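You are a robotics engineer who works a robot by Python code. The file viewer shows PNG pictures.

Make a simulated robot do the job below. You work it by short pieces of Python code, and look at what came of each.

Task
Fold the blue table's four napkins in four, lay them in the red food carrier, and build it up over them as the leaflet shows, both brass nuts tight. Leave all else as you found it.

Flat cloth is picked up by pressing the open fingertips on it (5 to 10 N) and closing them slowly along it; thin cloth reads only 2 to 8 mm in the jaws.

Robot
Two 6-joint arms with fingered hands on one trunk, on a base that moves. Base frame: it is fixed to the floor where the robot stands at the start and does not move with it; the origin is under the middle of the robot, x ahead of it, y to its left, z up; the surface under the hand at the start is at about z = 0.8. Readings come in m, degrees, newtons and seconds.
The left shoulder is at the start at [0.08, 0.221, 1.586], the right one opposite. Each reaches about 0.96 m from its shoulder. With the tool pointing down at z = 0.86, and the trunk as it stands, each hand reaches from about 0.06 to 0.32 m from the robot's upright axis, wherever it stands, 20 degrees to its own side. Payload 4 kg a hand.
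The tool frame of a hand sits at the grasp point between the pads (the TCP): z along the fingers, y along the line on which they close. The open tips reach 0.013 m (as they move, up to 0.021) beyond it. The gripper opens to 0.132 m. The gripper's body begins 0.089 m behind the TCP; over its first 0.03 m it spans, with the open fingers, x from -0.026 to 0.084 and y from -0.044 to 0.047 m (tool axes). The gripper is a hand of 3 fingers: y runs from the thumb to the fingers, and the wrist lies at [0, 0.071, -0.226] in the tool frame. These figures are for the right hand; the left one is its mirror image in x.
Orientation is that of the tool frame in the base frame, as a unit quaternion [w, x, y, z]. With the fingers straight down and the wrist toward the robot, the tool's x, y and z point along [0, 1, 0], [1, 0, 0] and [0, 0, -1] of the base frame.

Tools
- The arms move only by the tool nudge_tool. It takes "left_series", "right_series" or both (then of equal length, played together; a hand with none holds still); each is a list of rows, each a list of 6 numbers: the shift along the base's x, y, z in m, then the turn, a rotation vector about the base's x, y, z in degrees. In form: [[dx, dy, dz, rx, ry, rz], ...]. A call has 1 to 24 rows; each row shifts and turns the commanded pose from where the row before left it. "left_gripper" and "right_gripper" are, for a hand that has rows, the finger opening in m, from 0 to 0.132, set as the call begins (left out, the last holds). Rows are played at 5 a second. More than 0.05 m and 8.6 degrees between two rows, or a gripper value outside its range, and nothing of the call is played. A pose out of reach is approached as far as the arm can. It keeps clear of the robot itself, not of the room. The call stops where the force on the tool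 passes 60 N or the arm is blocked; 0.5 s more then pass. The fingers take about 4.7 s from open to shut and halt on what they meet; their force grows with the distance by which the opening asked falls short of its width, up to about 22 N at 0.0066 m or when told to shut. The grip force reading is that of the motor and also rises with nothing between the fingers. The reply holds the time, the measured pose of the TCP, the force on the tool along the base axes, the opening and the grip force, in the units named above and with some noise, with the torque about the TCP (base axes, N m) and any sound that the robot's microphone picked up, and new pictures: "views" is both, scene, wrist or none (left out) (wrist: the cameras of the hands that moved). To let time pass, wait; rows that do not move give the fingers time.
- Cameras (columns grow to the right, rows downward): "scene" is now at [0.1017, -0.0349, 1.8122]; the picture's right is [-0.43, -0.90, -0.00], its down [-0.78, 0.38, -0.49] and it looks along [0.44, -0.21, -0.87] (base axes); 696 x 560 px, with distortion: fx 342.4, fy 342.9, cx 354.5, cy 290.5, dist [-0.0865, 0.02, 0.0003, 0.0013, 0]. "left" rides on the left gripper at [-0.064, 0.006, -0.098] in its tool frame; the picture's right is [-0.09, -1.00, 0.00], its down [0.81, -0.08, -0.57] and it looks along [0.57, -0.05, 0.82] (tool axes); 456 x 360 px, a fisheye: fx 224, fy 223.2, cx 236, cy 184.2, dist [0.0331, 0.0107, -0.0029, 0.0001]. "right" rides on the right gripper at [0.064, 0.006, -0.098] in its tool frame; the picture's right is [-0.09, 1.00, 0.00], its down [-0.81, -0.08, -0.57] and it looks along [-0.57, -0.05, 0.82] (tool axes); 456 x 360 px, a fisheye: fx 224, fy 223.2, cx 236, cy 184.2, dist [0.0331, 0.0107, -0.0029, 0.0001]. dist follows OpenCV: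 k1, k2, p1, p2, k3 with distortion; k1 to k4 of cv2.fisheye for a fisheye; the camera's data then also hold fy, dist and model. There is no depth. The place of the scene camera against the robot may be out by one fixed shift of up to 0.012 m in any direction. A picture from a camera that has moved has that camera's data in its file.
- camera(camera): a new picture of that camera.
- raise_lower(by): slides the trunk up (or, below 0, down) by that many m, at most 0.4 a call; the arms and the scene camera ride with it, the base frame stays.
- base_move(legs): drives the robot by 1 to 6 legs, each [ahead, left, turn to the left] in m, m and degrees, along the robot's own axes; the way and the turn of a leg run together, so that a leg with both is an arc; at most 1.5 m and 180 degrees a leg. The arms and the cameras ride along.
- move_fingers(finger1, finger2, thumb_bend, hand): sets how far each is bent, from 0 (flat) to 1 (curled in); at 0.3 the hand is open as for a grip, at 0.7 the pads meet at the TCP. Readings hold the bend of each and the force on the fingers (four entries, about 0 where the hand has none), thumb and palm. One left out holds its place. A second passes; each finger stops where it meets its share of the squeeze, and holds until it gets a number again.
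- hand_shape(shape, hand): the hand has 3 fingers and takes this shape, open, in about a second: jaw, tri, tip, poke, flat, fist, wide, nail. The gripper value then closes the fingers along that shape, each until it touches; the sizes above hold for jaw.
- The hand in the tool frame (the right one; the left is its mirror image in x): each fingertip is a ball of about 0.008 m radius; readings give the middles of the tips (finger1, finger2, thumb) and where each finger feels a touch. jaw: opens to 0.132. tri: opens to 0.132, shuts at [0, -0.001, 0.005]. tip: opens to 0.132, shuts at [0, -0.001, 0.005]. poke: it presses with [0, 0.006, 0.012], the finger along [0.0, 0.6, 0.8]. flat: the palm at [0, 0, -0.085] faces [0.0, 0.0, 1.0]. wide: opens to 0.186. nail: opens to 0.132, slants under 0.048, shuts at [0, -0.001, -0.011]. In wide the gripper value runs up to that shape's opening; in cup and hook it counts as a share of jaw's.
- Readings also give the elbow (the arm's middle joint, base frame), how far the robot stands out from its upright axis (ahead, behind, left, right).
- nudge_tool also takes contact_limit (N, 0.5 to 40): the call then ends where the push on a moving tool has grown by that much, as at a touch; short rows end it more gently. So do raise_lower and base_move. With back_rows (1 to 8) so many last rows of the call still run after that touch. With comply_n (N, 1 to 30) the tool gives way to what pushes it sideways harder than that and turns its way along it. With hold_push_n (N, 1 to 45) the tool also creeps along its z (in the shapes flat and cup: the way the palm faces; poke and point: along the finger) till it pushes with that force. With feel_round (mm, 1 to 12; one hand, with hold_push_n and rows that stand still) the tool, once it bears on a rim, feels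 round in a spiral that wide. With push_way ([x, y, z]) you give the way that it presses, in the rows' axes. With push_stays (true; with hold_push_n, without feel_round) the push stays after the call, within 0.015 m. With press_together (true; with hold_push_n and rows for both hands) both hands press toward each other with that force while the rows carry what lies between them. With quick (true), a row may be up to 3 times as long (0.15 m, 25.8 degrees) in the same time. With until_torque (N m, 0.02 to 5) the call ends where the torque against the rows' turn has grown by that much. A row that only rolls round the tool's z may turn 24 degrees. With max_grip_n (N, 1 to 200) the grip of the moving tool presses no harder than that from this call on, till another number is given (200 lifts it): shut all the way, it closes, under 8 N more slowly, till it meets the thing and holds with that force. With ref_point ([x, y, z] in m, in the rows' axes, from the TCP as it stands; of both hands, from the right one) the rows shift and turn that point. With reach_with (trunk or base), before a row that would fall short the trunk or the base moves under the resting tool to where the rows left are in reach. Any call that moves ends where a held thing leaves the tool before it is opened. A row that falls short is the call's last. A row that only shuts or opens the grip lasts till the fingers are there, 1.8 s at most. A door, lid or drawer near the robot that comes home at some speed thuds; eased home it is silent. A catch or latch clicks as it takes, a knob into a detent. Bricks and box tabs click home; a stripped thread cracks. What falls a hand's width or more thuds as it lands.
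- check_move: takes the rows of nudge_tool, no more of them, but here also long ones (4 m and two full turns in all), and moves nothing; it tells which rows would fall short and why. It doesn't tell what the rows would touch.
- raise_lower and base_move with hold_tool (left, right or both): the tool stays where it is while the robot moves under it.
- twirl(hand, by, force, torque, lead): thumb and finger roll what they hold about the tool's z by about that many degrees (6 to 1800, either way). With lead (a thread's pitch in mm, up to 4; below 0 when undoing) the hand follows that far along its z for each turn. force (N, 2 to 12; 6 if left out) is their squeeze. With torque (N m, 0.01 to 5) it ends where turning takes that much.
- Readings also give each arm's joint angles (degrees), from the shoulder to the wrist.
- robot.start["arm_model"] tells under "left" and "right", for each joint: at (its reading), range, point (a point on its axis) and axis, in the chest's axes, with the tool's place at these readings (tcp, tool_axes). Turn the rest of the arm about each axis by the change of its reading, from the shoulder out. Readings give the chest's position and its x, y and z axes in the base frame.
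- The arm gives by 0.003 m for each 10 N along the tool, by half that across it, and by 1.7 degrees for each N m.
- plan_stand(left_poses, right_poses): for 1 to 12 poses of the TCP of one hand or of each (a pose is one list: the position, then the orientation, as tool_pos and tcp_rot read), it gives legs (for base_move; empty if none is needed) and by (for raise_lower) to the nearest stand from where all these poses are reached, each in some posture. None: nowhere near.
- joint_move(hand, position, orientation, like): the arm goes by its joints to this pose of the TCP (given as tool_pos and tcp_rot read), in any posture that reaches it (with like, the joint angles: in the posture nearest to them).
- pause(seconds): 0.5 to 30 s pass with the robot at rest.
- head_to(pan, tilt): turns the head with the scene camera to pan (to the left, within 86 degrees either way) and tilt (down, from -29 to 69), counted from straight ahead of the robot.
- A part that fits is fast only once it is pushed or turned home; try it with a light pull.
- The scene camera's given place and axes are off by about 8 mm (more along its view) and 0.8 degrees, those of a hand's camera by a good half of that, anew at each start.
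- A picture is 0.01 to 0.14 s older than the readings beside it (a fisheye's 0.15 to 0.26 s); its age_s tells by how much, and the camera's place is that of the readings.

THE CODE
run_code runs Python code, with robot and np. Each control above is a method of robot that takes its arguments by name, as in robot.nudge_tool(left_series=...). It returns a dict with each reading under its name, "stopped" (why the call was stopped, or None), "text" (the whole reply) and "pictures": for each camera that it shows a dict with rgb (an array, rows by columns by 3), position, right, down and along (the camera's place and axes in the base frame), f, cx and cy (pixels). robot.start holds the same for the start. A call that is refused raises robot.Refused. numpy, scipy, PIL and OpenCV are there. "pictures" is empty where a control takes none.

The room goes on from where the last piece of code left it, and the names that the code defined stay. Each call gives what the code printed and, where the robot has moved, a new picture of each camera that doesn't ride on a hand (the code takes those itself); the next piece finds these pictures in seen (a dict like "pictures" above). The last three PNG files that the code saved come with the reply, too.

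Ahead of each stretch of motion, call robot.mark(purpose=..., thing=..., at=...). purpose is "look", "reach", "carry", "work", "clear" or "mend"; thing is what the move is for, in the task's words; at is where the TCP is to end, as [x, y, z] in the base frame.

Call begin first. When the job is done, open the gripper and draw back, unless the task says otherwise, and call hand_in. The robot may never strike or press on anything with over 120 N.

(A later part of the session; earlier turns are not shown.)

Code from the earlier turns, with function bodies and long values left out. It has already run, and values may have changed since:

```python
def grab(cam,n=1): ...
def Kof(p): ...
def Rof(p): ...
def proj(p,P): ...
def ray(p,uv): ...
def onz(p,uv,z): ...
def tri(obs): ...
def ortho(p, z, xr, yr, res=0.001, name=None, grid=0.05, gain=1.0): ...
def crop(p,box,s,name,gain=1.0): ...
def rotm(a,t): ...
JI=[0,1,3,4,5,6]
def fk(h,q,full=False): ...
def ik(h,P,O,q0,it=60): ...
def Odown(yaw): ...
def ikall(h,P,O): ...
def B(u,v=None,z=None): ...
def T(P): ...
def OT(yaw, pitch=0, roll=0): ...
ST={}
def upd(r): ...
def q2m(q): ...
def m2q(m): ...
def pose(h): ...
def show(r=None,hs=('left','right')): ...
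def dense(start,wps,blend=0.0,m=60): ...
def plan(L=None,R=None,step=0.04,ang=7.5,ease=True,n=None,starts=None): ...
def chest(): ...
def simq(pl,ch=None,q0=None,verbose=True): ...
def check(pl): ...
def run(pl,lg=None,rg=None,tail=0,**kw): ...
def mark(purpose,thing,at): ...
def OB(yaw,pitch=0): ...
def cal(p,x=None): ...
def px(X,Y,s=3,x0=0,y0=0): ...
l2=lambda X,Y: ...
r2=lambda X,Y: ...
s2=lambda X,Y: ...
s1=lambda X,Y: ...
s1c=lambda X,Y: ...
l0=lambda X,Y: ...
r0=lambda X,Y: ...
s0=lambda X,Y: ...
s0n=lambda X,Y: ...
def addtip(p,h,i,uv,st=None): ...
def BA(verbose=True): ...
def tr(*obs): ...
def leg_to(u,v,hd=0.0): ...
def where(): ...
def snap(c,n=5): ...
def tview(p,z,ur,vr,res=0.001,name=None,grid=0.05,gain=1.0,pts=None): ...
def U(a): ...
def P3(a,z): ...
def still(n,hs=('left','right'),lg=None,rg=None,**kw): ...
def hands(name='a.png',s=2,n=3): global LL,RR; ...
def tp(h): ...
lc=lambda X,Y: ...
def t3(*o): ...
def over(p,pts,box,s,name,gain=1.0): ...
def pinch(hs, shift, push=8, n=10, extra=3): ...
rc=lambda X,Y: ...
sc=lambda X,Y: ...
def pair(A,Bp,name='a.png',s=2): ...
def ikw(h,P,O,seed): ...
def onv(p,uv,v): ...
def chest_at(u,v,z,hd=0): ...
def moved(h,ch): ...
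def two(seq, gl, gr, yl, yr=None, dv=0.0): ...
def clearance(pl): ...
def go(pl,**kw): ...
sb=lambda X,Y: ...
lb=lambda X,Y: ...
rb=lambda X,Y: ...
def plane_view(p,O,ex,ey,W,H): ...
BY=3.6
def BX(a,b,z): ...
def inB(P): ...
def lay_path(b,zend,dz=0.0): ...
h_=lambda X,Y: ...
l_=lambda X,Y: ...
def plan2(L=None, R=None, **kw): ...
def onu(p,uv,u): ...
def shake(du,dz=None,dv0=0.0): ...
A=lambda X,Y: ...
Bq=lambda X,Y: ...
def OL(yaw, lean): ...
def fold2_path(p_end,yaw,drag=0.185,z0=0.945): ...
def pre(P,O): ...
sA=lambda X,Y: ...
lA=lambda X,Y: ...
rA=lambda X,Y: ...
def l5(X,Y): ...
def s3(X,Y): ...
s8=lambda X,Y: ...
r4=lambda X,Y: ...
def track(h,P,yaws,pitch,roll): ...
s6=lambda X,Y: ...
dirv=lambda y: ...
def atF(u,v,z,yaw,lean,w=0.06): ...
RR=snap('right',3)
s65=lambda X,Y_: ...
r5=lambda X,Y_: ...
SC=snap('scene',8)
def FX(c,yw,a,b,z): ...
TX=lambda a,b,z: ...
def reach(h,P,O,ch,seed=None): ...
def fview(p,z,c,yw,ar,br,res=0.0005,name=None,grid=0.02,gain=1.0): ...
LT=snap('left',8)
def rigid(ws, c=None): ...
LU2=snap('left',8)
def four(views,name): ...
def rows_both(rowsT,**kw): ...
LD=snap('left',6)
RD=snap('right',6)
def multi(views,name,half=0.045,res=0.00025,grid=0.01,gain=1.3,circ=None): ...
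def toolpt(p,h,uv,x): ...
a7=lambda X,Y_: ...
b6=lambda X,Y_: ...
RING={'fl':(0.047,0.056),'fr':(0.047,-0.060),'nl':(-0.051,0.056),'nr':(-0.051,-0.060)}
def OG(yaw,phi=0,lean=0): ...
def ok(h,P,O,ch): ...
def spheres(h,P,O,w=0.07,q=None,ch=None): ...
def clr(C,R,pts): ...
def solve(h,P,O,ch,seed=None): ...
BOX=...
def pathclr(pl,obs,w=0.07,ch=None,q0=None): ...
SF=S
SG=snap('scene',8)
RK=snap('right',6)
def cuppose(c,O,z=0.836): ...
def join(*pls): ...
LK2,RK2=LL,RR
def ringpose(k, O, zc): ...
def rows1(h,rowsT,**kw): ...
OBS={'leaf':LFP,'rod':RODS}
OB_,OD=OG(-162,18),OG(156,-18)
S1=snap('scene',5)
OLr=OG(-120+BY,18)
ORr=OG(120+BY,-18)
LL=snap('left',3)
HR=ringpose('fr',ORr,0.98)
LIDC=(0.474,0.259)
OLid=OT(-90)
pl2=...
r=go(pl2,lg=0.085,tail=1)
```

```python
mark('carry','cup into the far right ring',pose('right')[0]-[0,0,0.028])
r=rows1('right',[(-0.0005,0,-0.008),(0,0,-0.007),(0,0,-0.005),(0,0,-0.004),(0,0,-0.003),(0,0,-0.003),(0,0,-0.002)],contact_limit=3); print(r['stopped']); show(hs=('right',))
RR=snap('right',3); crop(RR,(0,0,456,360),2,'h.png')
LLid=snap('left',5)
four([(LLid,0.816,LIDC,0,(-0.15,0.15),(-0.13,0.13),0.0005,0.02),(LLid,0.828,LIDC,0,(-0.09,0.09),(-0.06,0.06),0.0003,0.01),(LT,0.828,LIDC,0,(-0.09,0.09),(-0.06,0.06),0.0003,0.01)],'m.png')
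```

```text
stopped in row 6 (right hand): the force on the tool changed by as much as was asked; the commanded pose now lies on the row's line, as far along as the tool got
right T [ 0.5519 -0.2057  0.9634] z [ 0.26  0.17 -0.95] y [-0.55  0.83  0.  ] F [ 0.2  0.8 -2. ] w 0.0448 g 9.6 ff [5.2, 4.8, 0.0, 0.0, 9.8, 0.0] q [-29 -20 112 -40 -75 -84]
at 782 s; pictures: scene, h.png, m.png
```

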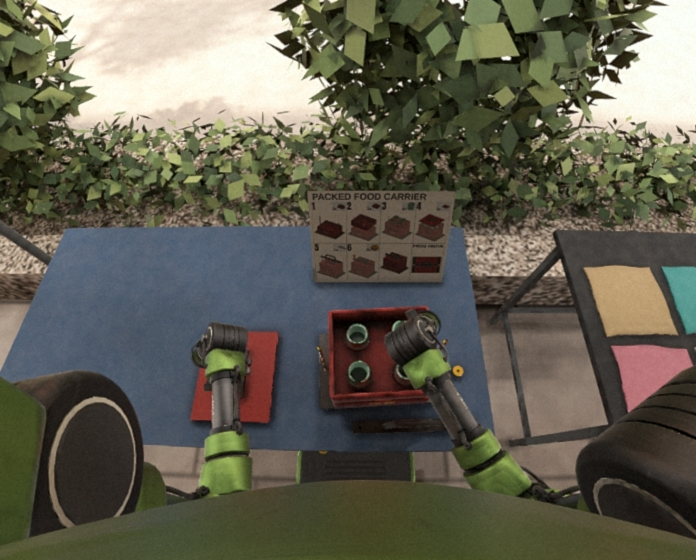

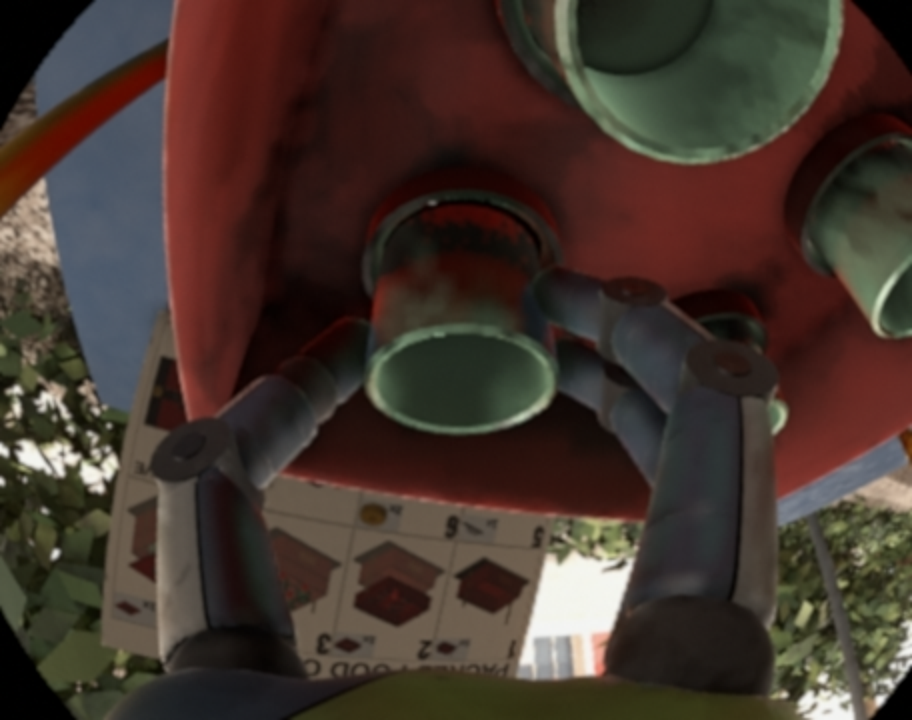

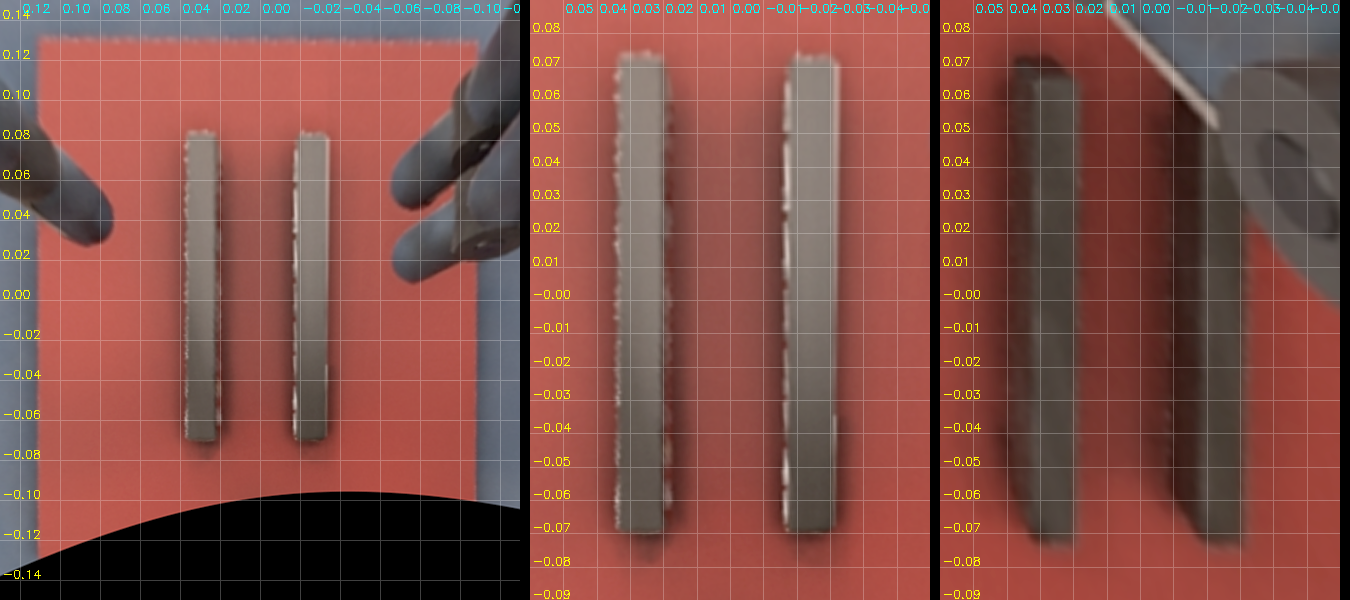

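```python
r=rows1('right',[(0,0,-0.002),(0,0,-0.0015),(0,0,-0.001),(0,0,-0.001),(0,0,0),(0,0,0)]); print(r['stopped']); show(hs=('right',)); print(T(ST['right_mean force']))
RR=snap('right',3); crop(RR,(100,40,356,260),3.5,'h.png')
```

```text
None
right T [ 0.5518 -0.2062  0.9583] z [ 0.26  0.17 -0.95] y [-0.55  0.83  0.  ] F [-1.8  1.  -0.9] w 0.0448 g 9.5 ff [5.5, 5.0, 0.0, 0.1, 9.5, 0.1] q [-28 -19 112 -40 -75 -84]
[-2.05067837  1.19046974 -1.04      ]
at 783 s; pictures: scene, h.png
```

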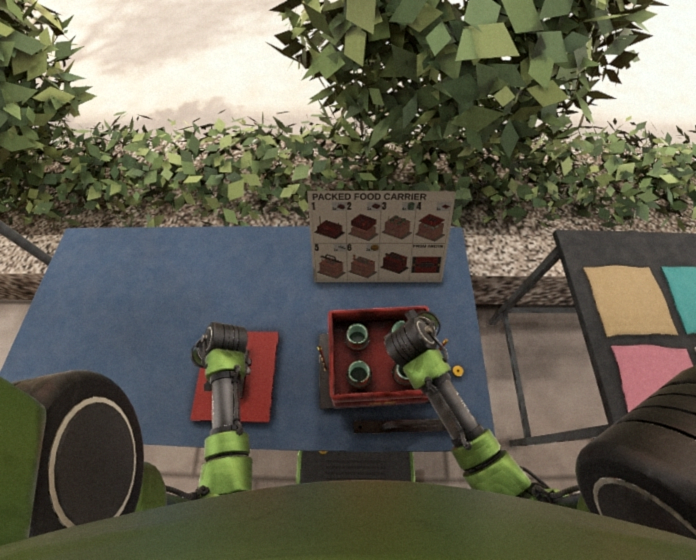

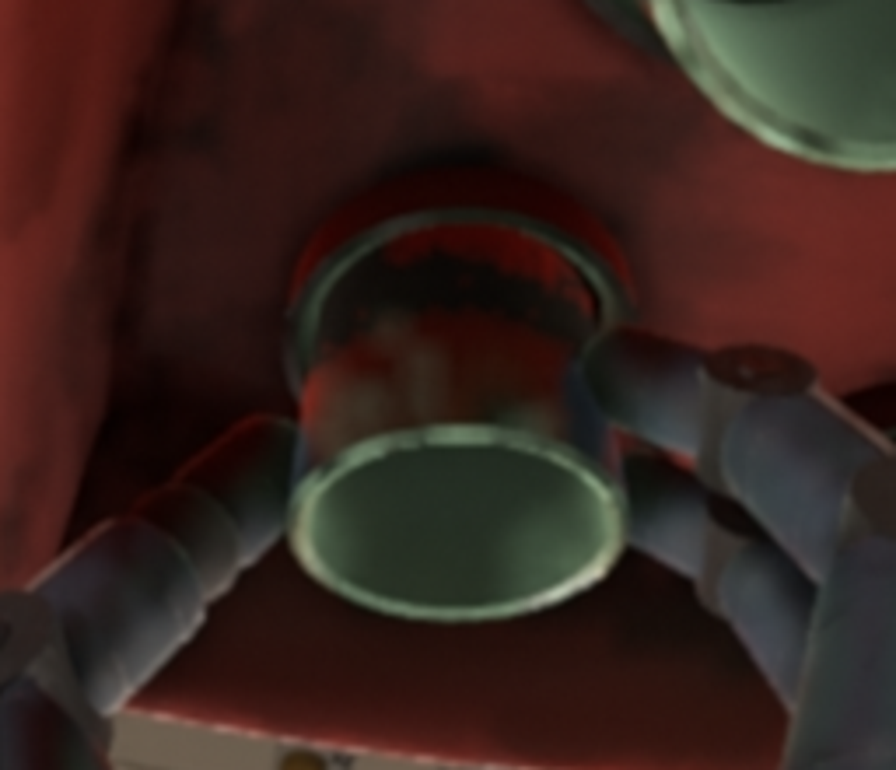

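```python
print(ST['stands out'], ST['chest position'])
am=robot.start['arm_model']['right']
print({k:(v if k in('tcp','tool_axes') else None) for k,v in am.items()} if isinstance(am,dict) else am)
print(am)
S3=snap('scene',8)
four([(S3,0.812,(0.34,-0.25),0,(-0.06,0.06),(-0.19,0.19),0.0005,0.02),(SF,0.812,(0.34,-0.25),0,(-0.06,0.06),(-0.19,0.19),0.0005,0.02)],'m.png')
pair(LD,LU2,'p.png',2)
print(T(SF['position']),T(SG['position']),T(SC['position']),T(S3['position']),T(S1['position']))
```

```text
[0.44, 0.29, 0.42, 0.33] [0.1293, -0.1175, 1.5641]
{'at': None, 'range': None, 'point': None, 'axis': None, 'slides': None, 'tcp': [0.4176, -0.4786, -0.6578], 'tool_axes': [[0.0005, 1.0, -0.0009], [1.0, -0.0005, 0.0014], [0.0014, -0.0009, -1.0]]}
{'at': [32.27, 17.92, 0.0, 63.61, -22.26, -115.14, -35.65], 'range': [[-107.0, 107.0], [-66.0, 124.0], [0.0, 0.0], [2.0, 147.0], [-164.0, 164.0], [-115.0, 115.0], [-172.0, 172.0]], 'point': [[0.0779, -0.2195, 0.1038], [0.078, -0.2196, 0.0002], [0.1074, -0.2382, -0.1068], [0.2065, -0.3008, -0.3447], [0.2934, -0.3556, -0.3982], [0.488, -0.4784, -0.4321], [0.443, -0.4785, -0.4858]], 'axis': [[0.0013, -0.0008, -1.0], [-0.5339, -0.8456, 0.0], [0.0, 0.0, 0.0], [-0.5339, -0.8456, 0.0], [0.8365, -0.5281, -0.1459], [-0.4474, -0.8121, 0.3747], [-0.6417, -0.0003, -0.7669]], 'slides': [False, False, False, False, False, False, False], 'tcp': [0.4176, -0.4786, -0.6578], 'tool_axes': [[0.0005, 1.0, -0.0009], [1.0, -0.0005, 0.0014], [0.0014, -0.0009, -1.0]]}
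[ 0.10370713 -0.16013071  1.79674365] [ 0.1031978  -0.16013931  1.70214208] [ 0.1338951  -0.11182081  1.75383517] [ 0.2492997  -0.08458414  1.78603287] [ 0.2527738  -0.0850532   1.59694935]
at 783 s; pictures: m.png, p.png
```

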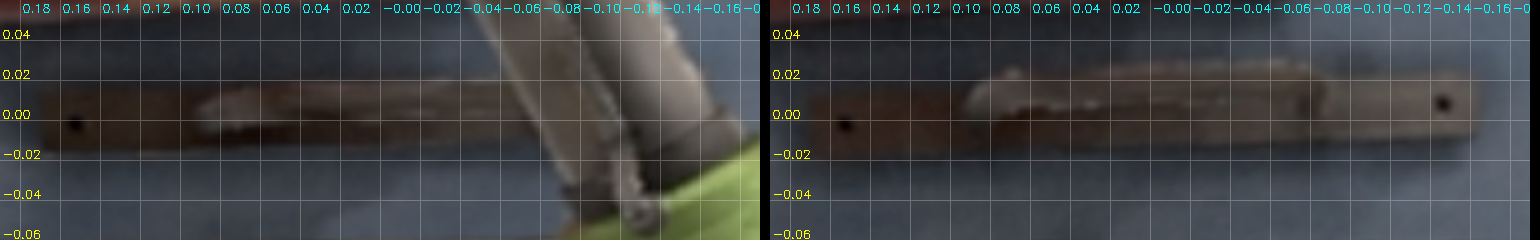

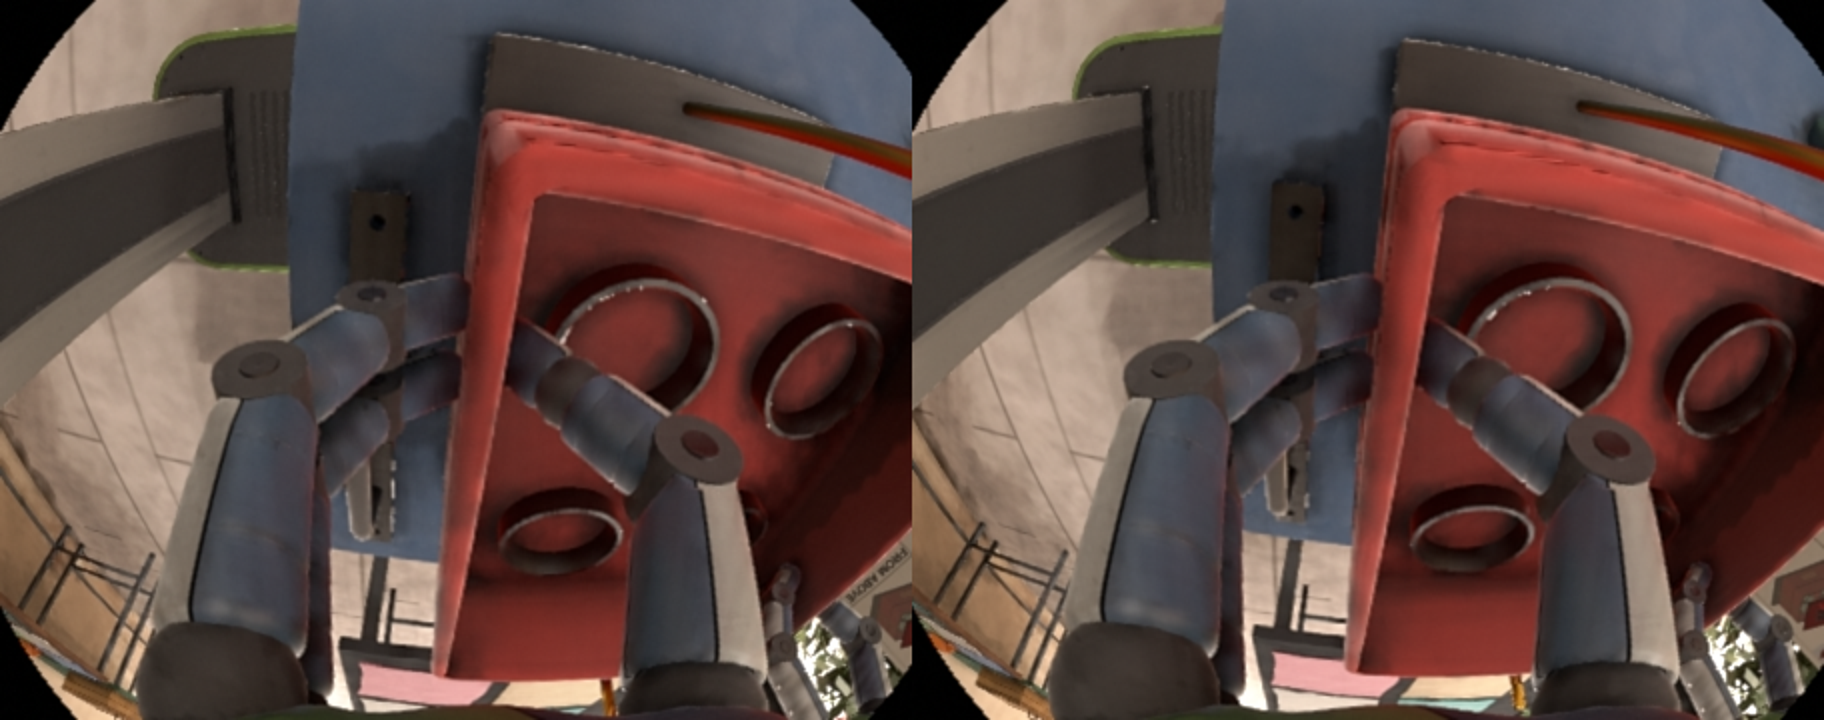

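```python
def best(h,P,O,ch,seeds=None):
    out=[]
    for s in (seeds or [[-20,0,0,100,-20,-70,j7] for j7 in(-140,-70,0,70,140)]):
        q,e=solve(h,P,O,ch,s)
        if e<0.002 and not any(np.abs(q-x).max()<3 for x in out): out.append(q)
    return out
HAND=np.array([T(BX(0,b,1.05)) for b in np.linspace(-0.07,0.07,8)])
def rep(h,P,O,ch,w=0.04,obs=None):
    o=[]
    for q in best(h,P,O,ch):
        C,R=spheres(h,P,O,w,q,ch); pts=fk(h,q,True)[2]
        o.append((q[JI].round().astype(int).tolist(),{k:round(clr(C,R,v),3) for k,v in (obs or {**OBS,'box':BOX}).items()},'elb',T(ch[0]+ch[1]@pts[3]).round(2).tolist()))
    return o
ch=chest()
print('box z',BOX[:,2].min(),BOX[:,2].max())
print('lid place',rep('left',BX(0,0,1.0),OT(-180+BY),ch,0.064),rep('left',BX(0,0,1.08),OT(-180+BY),ch,0.064))
for yw,leans in((2,(0,15,25,35)),(182,(0,-10,-20))):
    for ln in leans:
        O=OL(yw,ln); print('bar',yw,ln,T(O[:,2]).round(2),rep('right',B(0.342,-0.247,0.865),O,ch),'| up',rep('right',B(0.342,-0.247,1.10),O,ch),'| place',rep('right',BX(0,0,1.10),OL(yw+1.6,ln),ch))
for yw in(-120,-90,-60,-30,0):
    for dz in(0,-0.1):
        c2=(ch[0]+[0,0,dz],ch[1]); print('backnut',yw,dz,rep('right',B(0.67,-0.189,0.81),OT(yw),c2,0.04,{**OBS,'box':BOX,'handle':HAND}))
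```

```text
box z 0.82 0.982
lid place [([-55, -4, 107, -34, -81, -123], {'leaf': 0.297, 'rod': 0.096, 'box': 0.054}, 'elb', [0.3, 0.03, 1.17])] [([-55, -2, 118, -33, -92, -130], {'leaf': 0.337, 'rod': 0.144, 'box': 0.107}, 'elb', [0.31, 0.02, 1.2])]
bar 2 0 [ 0.  0. -1.] [([-19, -26, 102, 12, -114, 18], {'leaf': 0.403, 'rod': 0.075, 'box': -0.003}, 'elb', [0.2, -0.32, 1.15])] | up [] | place []
bar 2 15 [-0.26 -0.01 -0.97] [] | up [] | place []
bar 2 25 [-0.42 -0.01 -0.91] [] | up [] | place []
bar 2 35 [-0.57 -0.02 -0.82] [] | up [] | place []
bar 182 0 [ 0.  0. -1.] [([-54, -43, 109, -43, -48, -103], {'leaf': 0.404, 'rod': 0.124, 'box': -0.003}, 'elb', [0.15, -0.42, 1.18])] | up [] | place [([-37, -15, 134, -21, -85, -151], {'leaf': 0.358, 'rod': 0.15, 'box': 0.131}, 'elb', [0.27, -0.28, 1.21])]
bar 182 -10 [-0.17 -0.01 -0.98] [([-36, -39, 110, -22, -47, -134], {'leaf': 0.394, 'rod': 0.116, 'box': -0.009}, 'elb', [0.13, -0.38, 1.18])] | up [] | place [([-33, -9, 131, -14, -95, -155], {'leaf': 0.353, 'rod': 0.152, 'box': 0.127}, 'elb', [0.31, -0.26, 1.21])]
bar 182 -20 [-0.34 -0.01 -0.94] [([-26, -34, 108, -10, -56, -151], {'leaf': 0.386, 'rod': 0.099, 'box': -0.028}, 'elb', [0.15, -0.35, 1.17])] | up [] | place [([-29, -3, 125, -9, -104, -158], {'leaf': 0.346, 'rod': 0.155, 'box': 0.124}, 'elb', [0.34, -0.24, 1.21])]
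backnut -120 0 [([-8, 11, 56, 43, -49, 104], {'leaf': 0.09, 'rod': 0.015, 'box': -0.006, 'handle': 0.006}, 'elb', [0.42, -0.28, 1.13])]
backnut -120 -0.1 [([-8, 5, 82, 34, -64, 119], {'leaf': 0.09, 'rod': -0.014, 'box': -0.006, 'handle': -0.004}, 'elb', [0.4, -0.28, 1.05])]
backnut -90 0 [([-6, 18, 46, 44, -67, 77], {'leaf': 0.08, 'rod': 0.027, 'box': 0.011, 'handle': 0.022}, 'elb', [0.46, -0.28, 1.14])]
backnut -90 -0.1 [([-6, 10, 75, 40, -82, 92], {'leaf': 0.08, 'rod': -0.024, 'box': 0.004, 'handle': -0.001}, 'elb', [0.44, -0.28, 1.06])]
backnut -60 0 [([-7, 28, 29, 37, -78, 52], {'leaf': 0.081, 'rod': 0.061, 'box': 0.02, 'handle': 0.045}, 'elb', [0.51, -0.27, 1.16])]
backnut -60 -0.1 [([-7, 17, 66, 37, -99, 67], {'leaf': 0.081, 'rod': -0.018, 'box': 0.013, 'handle': -0.008}, 'elb', [0.48, -0.28, 1.06])]
backnut -30 0 []
backnut -30 -0.1 [([-9, 22, 58, 26, -111, 42], {'leaf': 0.071, 'rod': -0.004, 'box': 0.007, 'handle': -0.019}, 'elb', [0.51, -0.26, 1.08])]
backnut 0 0 []
backnut 0 -0.1 []
at 783 s; pictures: none, as the robot has not moved
```

```python
def rp(h,P,O,ch,w=0.04):
    return [(x[0],x[1]['box'],x[1]['rod']) for x in rep(h,P,O,ch,w)]
for st in ((0.1503,-0.0882,0),(0.05,-0.0882,0),(0.05,-0.15,0),(0.0,-0.17,0)):
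    c2=chest_at(st[0],st[1],1.564,st[2]); print('stand',st)
    for yw,leans in((2,(-15,-25,-35,-45)),(182,(0,10,20))):
        for ln in leans:
            O=OL(yw,ln); print(' bar',yw,ln,rp('right',B(0.342,-0.247,0.865),O,c2),'| up',rp('right',B(0.342,-0.247,1.06),O,c2),rp('right',B(0.40,-0.20,1.10),O,c2),'| place',rp('right',BX(0,0,1.10),OL(yw+1.6,ln),c2))
```

```text
stand (0.1503, -0.0882, 0)
 bar 2 -15 [([-27, -34, 108, 10, -97, 24], 0.01, 0.129)] | up [] [] | place []
 bar 2 -25 [([-36, -39, 110, 9, -83, 32], 0.014, 0.136)] | up [([-36, -46, 145, 9, -112, 37], 0.081, 0.147)] [] | place []
 bar 2 -35 [([-55, -43, 109, 4, -69, 51], 0.02, 0.141)] | up [([-54, -52, 145, 4, -96, 53], 0.086, 0.15)] [([-47, -36, 147, 4, -115, 46], 0.091, 0.145)] | place []
 bar 2 -45 [([-87, -43, 106, -6, -62, 87], 0.024, 0.145)] | up [([-86, -55, 143, -5, -88, 84], 0.082, 0.154)] [([-59, -41, 146, -4, -102, 56], 0.087, 0.149)] | place [([-43, -21, 136, -3, -111, 38], 0.114, 0.152)]
 bar 182 0 [([-54, -43, 109, -43, -48, -103], -0.003, 0.124)] | up [([-54, -52, 145, -33, -70, -123], 0.07, 0.14)] [([-46, -35, 147, -27, -81, -139], 0.107, 0.142)] | place [([-37, -15, 134, -21, -85, -151], 0.131, 0.15)]
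 bar 182 10 [([-86, -43, 106, -55, -68, -72], 0.008, 0.132)] | up [([-85, -55, 143, -50, -84, -93], 0.074, 0.145)] [([-59, -41, 146, -41, -76, -124], 0.102, 0.145)] | place [([-43, -21, 136, -30, -74, -143], 0.13, 0.147)]
 bar 182 20 [] | up [] [([-75, -45, 144, -57, -80, -107], 0.097, 0.147)] | place [([-49, -27, 136, -43, -66, -132], 0.126, 0.145)]
stand (0.05, -0.0882, 0)
 bar 2 -15 [([-15, -21, 100, 6, -104, 14], 0.01, 0.129)] | up [] [] | place []
 bar 2 -25 [([-18, -27, 104, 4, -92, 16], 0.014, 0.136)] | up [] [] | place []
 bar 2 -35 [([-22, -31, 105, 2, -78, 20], 0.02, 0.141)] | up [([-22, -36, 140, 2, -109, 21], 0.086, 0.15)] [] | place []
 bar 2 -45 [([-29, -35, 104, -2, -64, 28], 0.024, 0.145)] | up [([-29, -42, 140, -2, -93, 27], 0.082, 0.154)] [([-33, -27, 140, -3, -108, 30], 0.087, 0.149)] | place [([-30, -8, 125, -2, -113, 25], 0.114, 0.152)]
 bar 182 0 [([-22, -31, 105, -22, -37, -147], -0.003, 0.124)] | up [([-22, -35, 140, -14, -67, -159], 0.07, 0.14)] [([-28, -20, 138, -16, -81, -157], 0.107, 0.142)] | place [([-27, -2, 122, -15, -83, -160], 0.131, 0.15)]
 bar 182 10 [([-29, -35, 104, -45, -29, -121], 0.008, 0.132)] | up [([-29, -42, 140, -25, -54, -147], 0.074, 0.145)] [([-33, -27, 140, -25, -69, -150], 0.102, 0.145)] | place [([-30, -8, 125, -21, -72, -155], 0.13, 0.147)]
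 bar 182 20 [([-39, -37, 100, -76, -32, -86], 0.012, 0.138)] | up [([-39, -48, 138, -46, -46, -124], 0.079, 0.15)] [([-39, -33, 139, -38, -58, -137], 0.097, 0.147)] | place [([-33, -14, 127, -30, -60, -148], 0.126, 0.145)]
stand (0.05, -0.15, 0)
 bar 2 -15 [([-29, -17, 98, 11, -103, 27], 0.01, 0.129)] | up [] [] | place []
 bar 2 -25 [([-34, -23, 101, 8, -92, 31], 0.014, 0.136)] | up [] [] | place []
 bar 2 -35 [([-40, -27, 102, 3, -79, 38], 0.02, 0.141)] | up [([-40, -29, 137, 3, -111, 39], 0.086, 0.15)] [] | place []
 bar 2 -45 [([-49, -30, 101, -4, -68, 48], 0.024, 0.145)] | up [([-49, -35, 137, -4, -99, 46], 0.082, 0.154)] [([-46, -20, 135, -4, -111, 42], 0.087, 0.149)] | place [([-39, -3, 120, -3, -113, 34], 0.114, 0.152)]
 bar 182 0 [([-40, -27, 102, -33, -47, -125], -0.003, 0.124)] | up [([-40, -29, 137, -24, -75, -143], 0.07, 0.14)] [([-40, -14, 133, -23, -86, -148], 0.107, 0.142)] | place [([-36, 3, 116, -20, -84, -152], 0.131, 0.15)]
 bar 182 10 [([-49, -30, 101, -52, -45, -104], 0.008, 0.132)] | up [([-49, -35, 137, -37, -68, -130], 0.074, 0.145)] [([-46, -20, 135, -33, -77, -140], 0.102, 0.145)] | place [([-39, -3, 120, -27, -75, -148], 0.13, 0.147)]
 bar 182 20 [([-59, -31, 98, -69, -51, -83], 0.012, 0.138)] | up [([-59, -39, 135, -53, -66, -113], 0.079, 0.15)] [([-52, -25, 135, -45, -69, -129], 0.097, 0.147)] | place [([-43, -8, 121, -37, -65, -140], 0.126, 0.145)]
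stand (0.0, -0.17, 0)
 bar 2 -15 [([-28, -9, 91, 11, -104, 26], 0.01, 0.129)] | up [] [] | place []
 bar 2 -25 [([-31, -15, 96, 7, -94, 29], 0.014, 0.136)] | up [] [] | place []
 bar 2 -35 [([-36, -19, 98, 3, -82, 34], 0.02, 0.141)] | up [([-36, -20, 131, 3, -115, 35], 0.086, 0.15)] [] | place []
 bar 2 -45 [([-42, -23, 97, -3, -70, 41], 0.024, 0.145)] | up [([-42, -26, 132, -3, -102, 39], 0.082, 0.154)] [([-41, -12, 129, -3, -113, 38], 0.087, 0.149)] | place [([-37, 5, 111, -3, -112, 32], 0.114, 0.152)]
 bar 182 0 [([-36, -19, 97, -29, -47, -132], -0.003, 0.124)] | up [([-36, -20, 131, -22, -77, -147], 0.07, 0.14)] [([-37, -6, 126, -21, -86, -150], 0.107, 0.142)] | place [([-34, 10, 107, -19, -82, -153], 0.131, 0.15)]
 bar 182 10 [([-42, -23, 97, -47, -42, -113], 0.008, 0.132)] | up [([-42, -26, 132, -32, -67, -138], 0.074, 0.145)] [([-41, -12, 129, -30, -76, -144], 0.102, 0.145)] | place [([-37, 5, 111, -26, -73, -149], 0.13, 0.147)]
 bar 182 20 [([-49, -25, 94, -68, -43, -91], 0.012, 0.138)] | up [([-49, -31, 131, -47, -61, -124], 0.079, 0.15)] [([-46, -17, 129, -41, -67, -136], 0.097, 0.147)] | place [([-40, 0, 113, -35, -63, -143], 0.126, 0.145)]
at 783 s; pictures: none, as the robot has not moved
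```

```python
def jpath(h,qa,qb,n,ch=None,lift=0.0):
    cp,cR=ch if ch else chest(); out=[]
    for s in np.linspace(0,1,n+1)[1:]:
        P,O=fk(h,np.array(qa)*(1-s)+np.array(qb)*s)[:2]; out.append((cp+cR@P+[0,0,lift*np.sin(np.pi*s)],cR@O))
    return out
ch=chest()
PRa=pose('right')[0]+B(-0.005,-0.005,0.10)
qa,_=solve('right',PRa,ORr,ch,ST['right_joint angles'])
NUT1=(0.670,-0.189); ON1=OT(-68)
qb,e=solve('right',B(0.685,-0.195,1.03),OT(-60,25),ch,[-7,20,0,70,37,-90,60]); print(qa.round(),qb.round(),e)
for P,O in jpath('right',qa,qb,10): print(T(P).round(3),T(O[:,2]).round(2),T(O[:,1]).round(2))
for z in (1.03,0.98,0.93,0.88,0.81): print(z,rep('right',B(*NUT1,z),ON1,ch,0.04))
multi([(SF,NUT1,0.8165),(SC,NUT1,0.8165),(RK,NUT1,0.8165),(RK2,NUT1,0.8165),(RD,NUT1,0.8165),(LT,NUT1,0.8165)],'m.png',half=0.04,circ=(0.015,))
```

```text
[-28. -19.   0. 128. -38. -87. -95.] [ -7.   3.   0. 103.  34. -97.  67.] 4.226124769545027e-05
[ 0.57  -0.182  1.056] [ 0.34  0.33 -0.88] [-0.36  0.91  0.2 ]
[ 0.595 -0.161  1.058] [ 0.45  0.43 -0.78] [-0.15  0.9   0.41]
[ 0.621 -0.15   1.062] [ 0.55  0.46 -0.69] [0.07 0.8  0.6 ]
[ 0.646 -0.149  1.066] [ 0.65  0.44 -0.62] [0.28 0.61 0.74]
[ 0.668 -0.154  1.066] [ 0.73  0.36 -0.58] [0.46 0.37 0.81]
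[ 0.685 -0.164  1.063] [ 0.76  0.26 -0.59] [0.59 0.08 0.8 ]
[ 0.695 -0.176  1.055] [ 0.75  0.15 -0.64] [ 0.66 -0.21  0.72]
[ 0.698 -0.186  1.046] [ 0.69  0.06 -0.72] [ 0.65 -0.48  0.59]
[ 0.694 -0.193  1.037] [ 0.58  0.01 -0.82] [ 0.58 -0.7   0.41]
[ 0.685 -0.195  1.03 ] [ 0.42 -0.   -0.91] [ 0.45 -0.87  0.21]
1.03 [([-6, 14, 90, 41, -111, 87], {'leaf': 0.187, 'rod': 0.113, 'box': 0.056}, 'elb', [0.47, -0.28, 1.2])]
0.98 [([-6, 14, 82, 40, -104, 82], {'leaf': 0.162, 'rod': 0.098, 'box': 0.036}, 'elb', [0.47, -0.28, 1.18])]
0.93 [([-6, 14, 73, 39, -98, 76], {'leaf': 0.137, 'rod': 0.081, 'box': 0.031}, 'elb', [0.47, -0.28, 1.17])]
0.88 [([-6, 17, 61, 38, -90, 70], {'leaf': 0.112, 'rod': 0.062, 'box': 0.022}, 'elb', [0.47, -0.28, 1.16])]
0.81 [([-6, 25, 35, 40, -76, 59], {'leaf': 0.082, 'rod': 0.049, 'box': 0.022}, 'elb', [0.5, -0.28, 1.15])]
at 783 s; pictures: m.png
```

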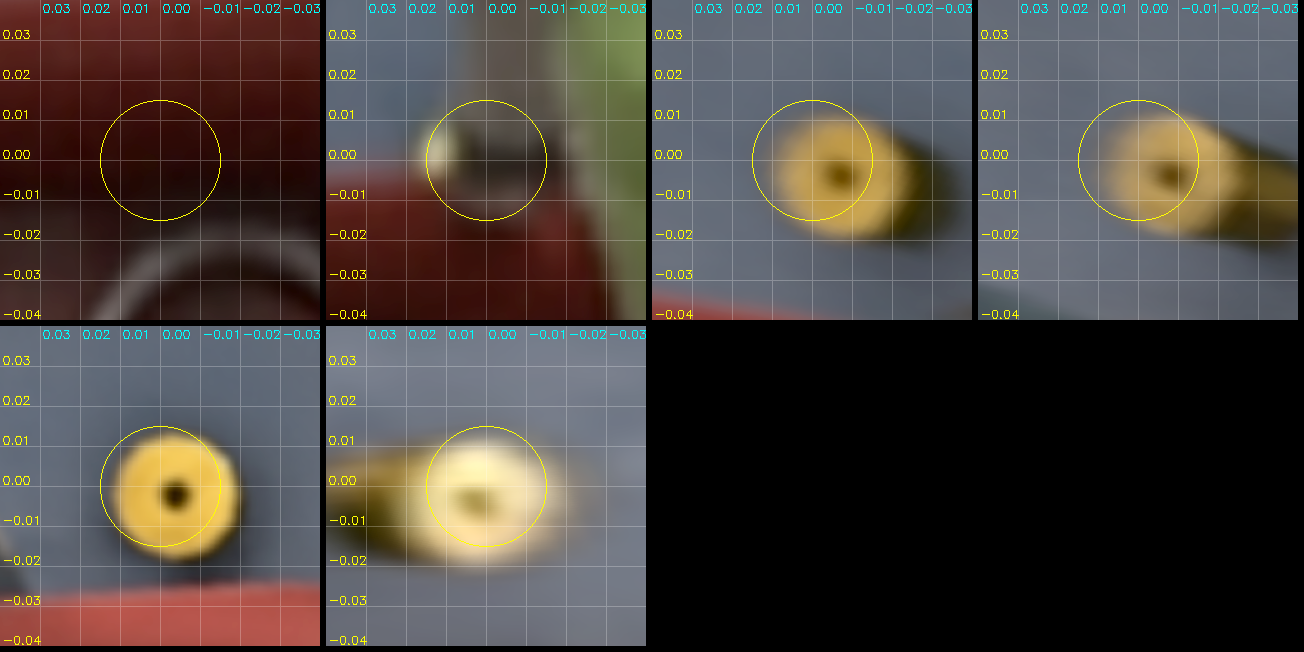

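```python
NUT1=(0.6675,-0.193); LIDC=(0.4745,0.2603)
mark('clear','cup in the far right ring (left hand reaches for the lid)',PRa)
r=still(1,hs=('right',),rg=0.054)
PR0=pose('right')[0]
pl=plan(L=[(B(*LIDC,0.86),OLid),(B(*LIDC,0.8312),OLid)],R=[(PR0+[0,0,0.04],ORr),(PRa,ORr)],step=0.025)
r=go(pl); print(r['stopped']); show()
print(T(np.array(ST['left_fingertips'])).round(4))
hands('h.png')
```

```text
left n 6 maxerr 0.0002 at 5 min [ 13 -19  89 -42 -76 -95] max [ 13 -16 102 -40 -69 -88] end [ 13 -16  89 -42 -69 -88]
right n 6 maxerr 0.0002 at 6 min [-28 -19 111 -40 -87 -95] max [-28 -19 128 -38 -74 -84] end [-28 -19 128 -38 -87 -95]
None
left T [0.4745 0.2606 0.8325] z [ 0. -0. -1.] y [-0. -1.  0.] F [0.2 1.1 2.7] w 0.0845 g 0.0 ff [0.9, 1.8, 0.1, 0.0, 0.0, 0.0] q [ 13 -16  89 -42 -68 -89]
right T [ 0.5457 -0.2115  1.0583] z [ 0.26  0.17 -0.95] y [-0.55  0.83  0.  ] F [-0.4 -0.2 -1. ] w 0.0543 g 0.1 ff [0.1, 0.0, 0.1, 0.0, 0.0, 0.0] q [-28 -20 128 -38 -87 -94]
[[-0.0225  0.0474  0.0046]
 [ 0.001   0.0516  0.0043]
 [ 0.0111 -0.0496  0.0043]]
at 786 s; pictures: scene, h.png
```

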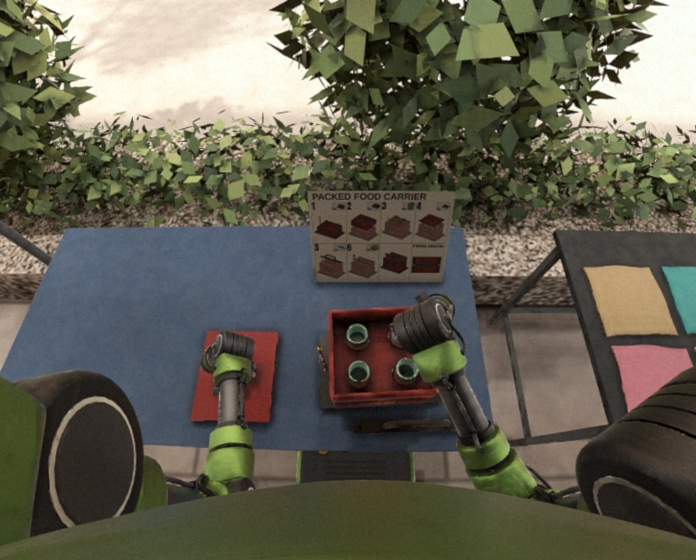

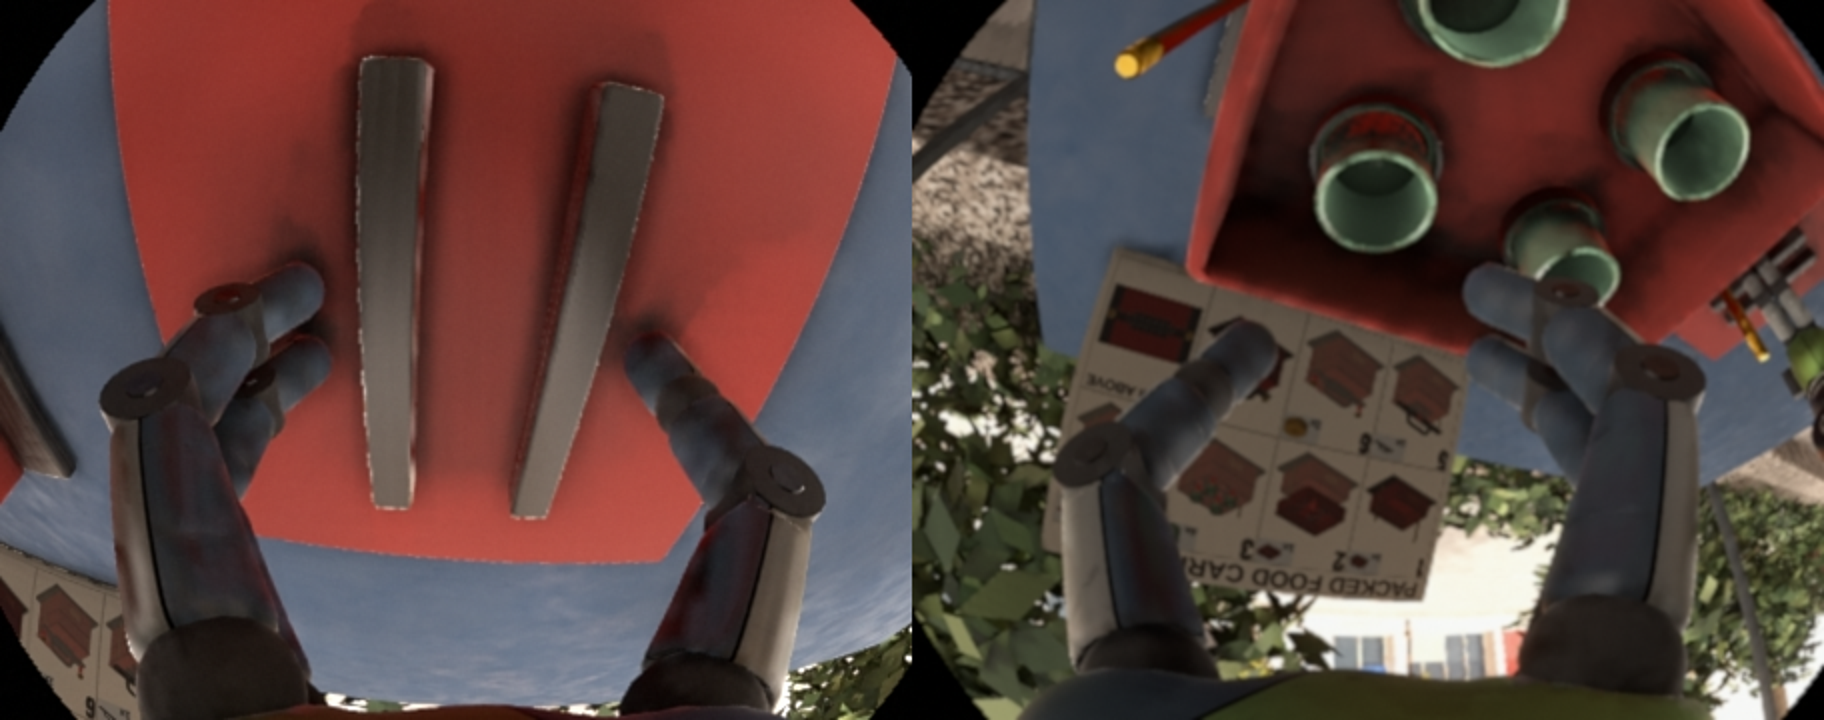

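```python
RRod1=snap('right',6); LLid2=snap('left',5)
ch=chest(); ON1=OT(-68)
qa=np.array(ST['right_joint angles'],float)
qb,e=solve('right',B(0.685,-0.195,1.02),OT(-64,18),ch,[-7,20,0,70,37,-90,60])
wr=jpath('right',qa,qb,6)+[(B(0.674,-0.193,0.96),OT(-68,5)),(B(*NUT1,0.885),ON1)]
pl=plan(R=wr,ang=8.2)
simq(pl); pathclr(pl,{**OBS,'box':BOX},0.10); pathclr({'right':dict(P=pl['right']['P'][-6:],O=pl['right']['O'][-6:])},{**OBS,'box':BOX},0.045,None,{'right':qb}); check(pl); clearance(pl)
```

```text
right n 29 maxerr 0.0000 at 28 min [ -28  -19   63  -38 -100  -95] max [ -6  16 128  38 -87  76] end [ -6  16  63  38 -91  71]
{'right': {'leaf': 0.108, 'rod': 0.063, 'box': 0.02}}
{'right': {'leaf': 0.117, 'rod': 0.063, 'box': 0.021}}
every row is in reach
right fingertips at the last pose, as now bent (base frame): [[0.654, -0.365, 1.028], [0.633, -0.373, 1.02], [0.622, -0.303, 1.011]]
min axis distance between arms 0.384
at 786 s; pictures: scene
```

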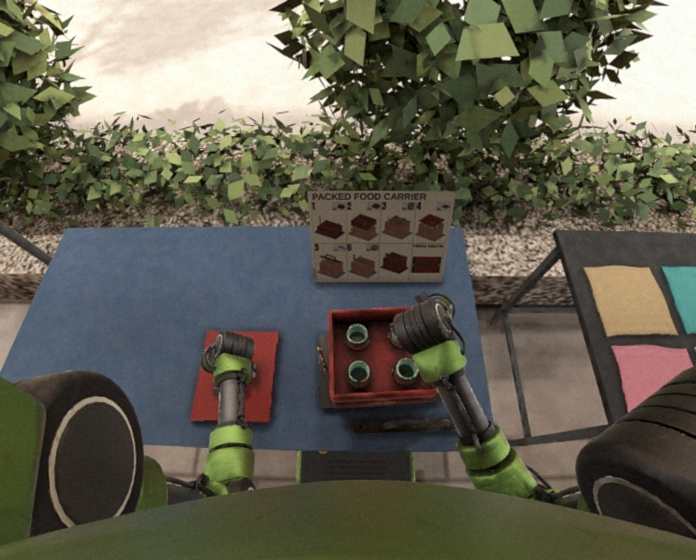

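```python
mark('reach','the brass nut behind the carrier (left hand grips the lid)',B(*NUT1,0.885))
r=upd(robot.hand_shape(shape='nail',hand='right')); print(r['stopped'], ST['right_width'], ST['right_fingertips'])
pl=plan(R=wr,ang=8.2)
n=len(pl['right']['rows'])
pl['left']=dict(rows=[[0,0,0.001,0,0,0]]+[[0]*6]*(n-1),P=np.array([pose('left')[0]]*(n+1)),O=np.array([pose('left')[1]]*(n+1)))
r=go(pl,lg=0,rg=0.043,max_grip_n=200,tail=1); print(r['stopped']); show(); print(ST['right_fingertips'],ST['right_bend'])
hands('h.png'); RN1=snap('right',5)
multi([(RN1,NUT1,z) for z in (0.801,0.8165,0.82)],'m.png',half=0.04,circ=(0.0155,))
```

```text
None 0.1312 [[0.0118, 0.0736, 0.0064], [-0.0124, 0.073, 0.0064], [-0.0003, -0.075, 0.0037]]
right n 29 maxerr 0.0000 at 28 min [ -28  -19   63  -38 -100  -95] max [ -6  16 128  38 -87  76] end [ -6  16  63  38 -92  71]
left n 29 maxerr 0.0000 at 0 min [ 13 -16  89 -42 -69 -89] max [ 13 -16  89 -42 -69 -89] end [ 13 -16  89 -42 -69 -89]
None
left T [0.475  0.2602 0.8324] z [ 0.   -0.01 -1.  ] y [-0.   -1.    0.01] F [0.7 0.5 1. ] w 0.0583 g 21.7 ff [12.1, 11.8, 0.2, 0.0, 22.1, 0.0] q [ 13 -16  89 -42 -68 -89]
right T [ 0.6677 -0.1931  0.8847] z [ 0.  0. -1.] y [ 0.38 -0.93 -0.  ] F [-0.4  1.4 -0.6] w 0.0429 g 0.1 ff [0.1, 0.0, 0.0, 0.0, 0.0, 0.1] q [ -6  16  64  38 -92  70]
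[[0.012, 0.0301, -0.0113], [-0.0126, 0.0284, -0.0102], [0.0, -0.0296, -0.0123]] [0.61, 0.61, 0.48]
at 794 s; pictures: scene, h.png, m.png
```

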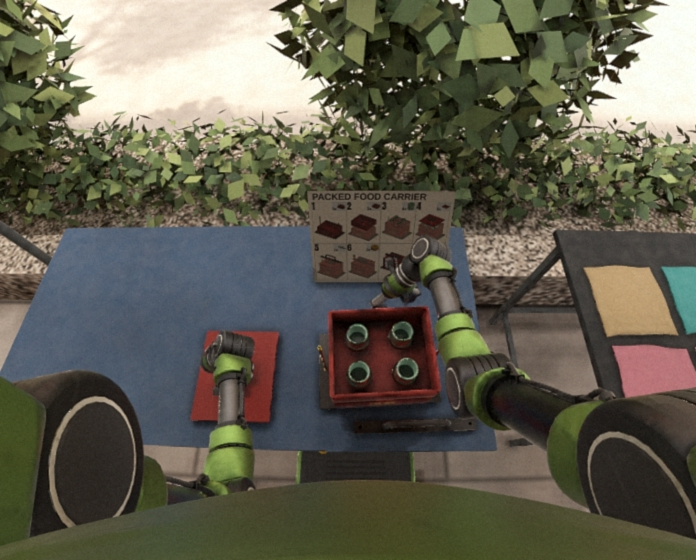

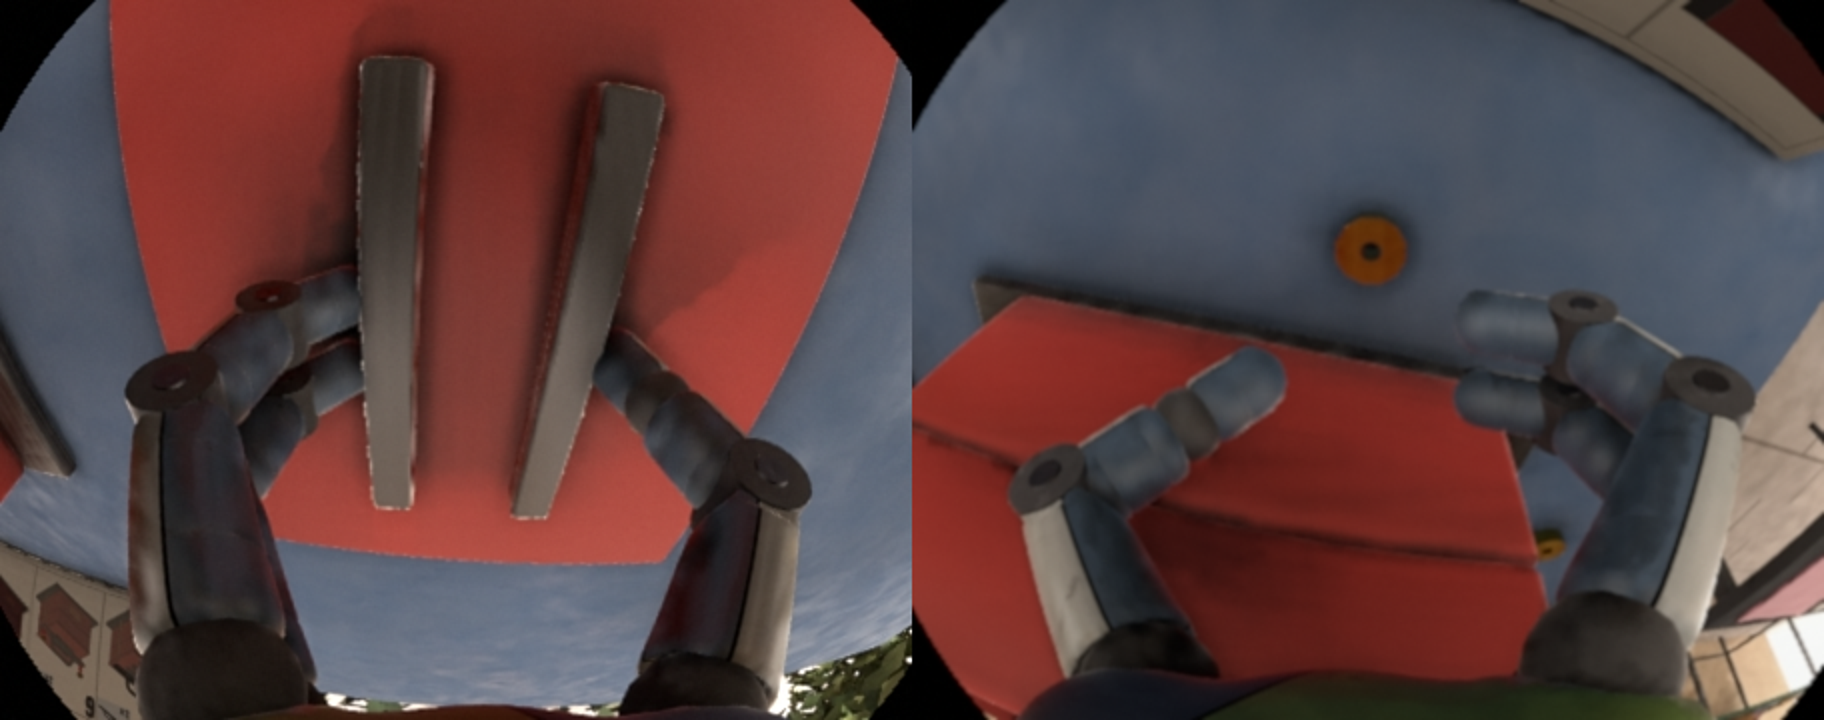

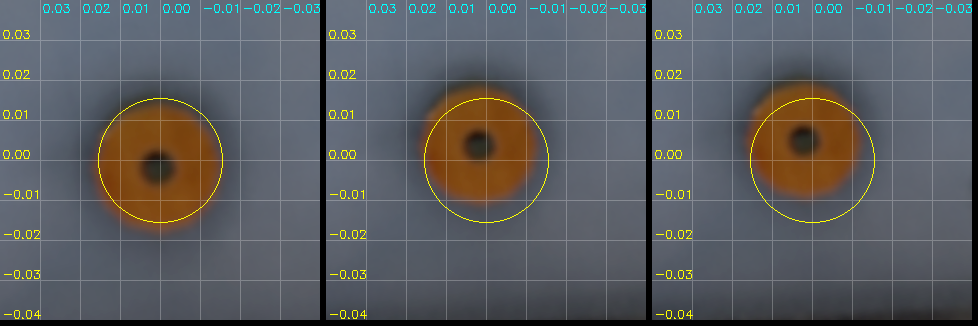

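```python
def obs(p,c,z,d): return (p,proj(p,B(c[0]+d[0],c[1]+d[1],z))[0])
o=[obs(RK,(0.670,-0.189),0.8165,(-0.004,-0.007)),obs(RK2,(0.670,-0.189),0.8165,(-0.0037,-0.0085)),obs(RD,(0.670,-0.189),0.8165,(-0.002,-0.004)),obs(LT,(0.670,-0.189),0.8165,(-0.004,0.0025)),obs(RN1,NUT1,0.8165,(0.0035,0.0018))]
print(t3(*o)); print(t3(o[0],o[1],o[2],o[4]))
zt=t3(*o)[0][2]
c=T(onz(RN1,o[4][1],zt)[0]); print(c)
NUT1=(c[0],c[1])
Pn=B(*NUT1,0.8025)-ON1[:,1]*0.0
pl=plan(R=[(Pn+[0,0,0.035],ON1),(Pn,ON1)],step=0.018)
pathclr(pl,{**OBS,'box':BOX},0.05)
mark('reach','the brass nut behind the carrier',Pn)
r=go(pl); print(r['stopped']); show(hs=('right',))
RN2=snap('right',5); crop(RN2,(100,60,356,260),3.5,'h.png')
multi([(RN2,NUT1,z) for z in (0.801,zt,0.8165)],'m.png',half=0.04,circ=(0.0145,))
```

```text
(array([ 0.668 , -0.1918,  0.8138]), [0.0007, 0.0002, 0.0008, 0.0019, 0.002])
(array([ 0.6685, -0.1913,  0.8132]), [0.0011, 0.0007, 0.0006, 0.0012])
[ 0.67004122 -0.19140102  0.8138    ]
{'right': {'leaf': 0.079, 'rod': 0.048, 'box': 0.019}}
right n 6 maxerr 0.0001 at 5 min [ -6  16  30  38 -92  57] max [ -6  27  63  40 -74  70] end [ -6  27  30  40 -74  57]
None
right T [ 0.6704 -0.1906  0.8029] z [ 0.  0. -1.] y [ 0.37 -0.93 -0.  ] F [-0.6  0.8  0.2] w 0.0429 g 0.1 ff [0.1, 0.0, 0.0, 0.1, 0.1, 0.0] q [ -6  26  32  40 -75  57]
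at 796 s; pictures: scene, h.png, m.png
```

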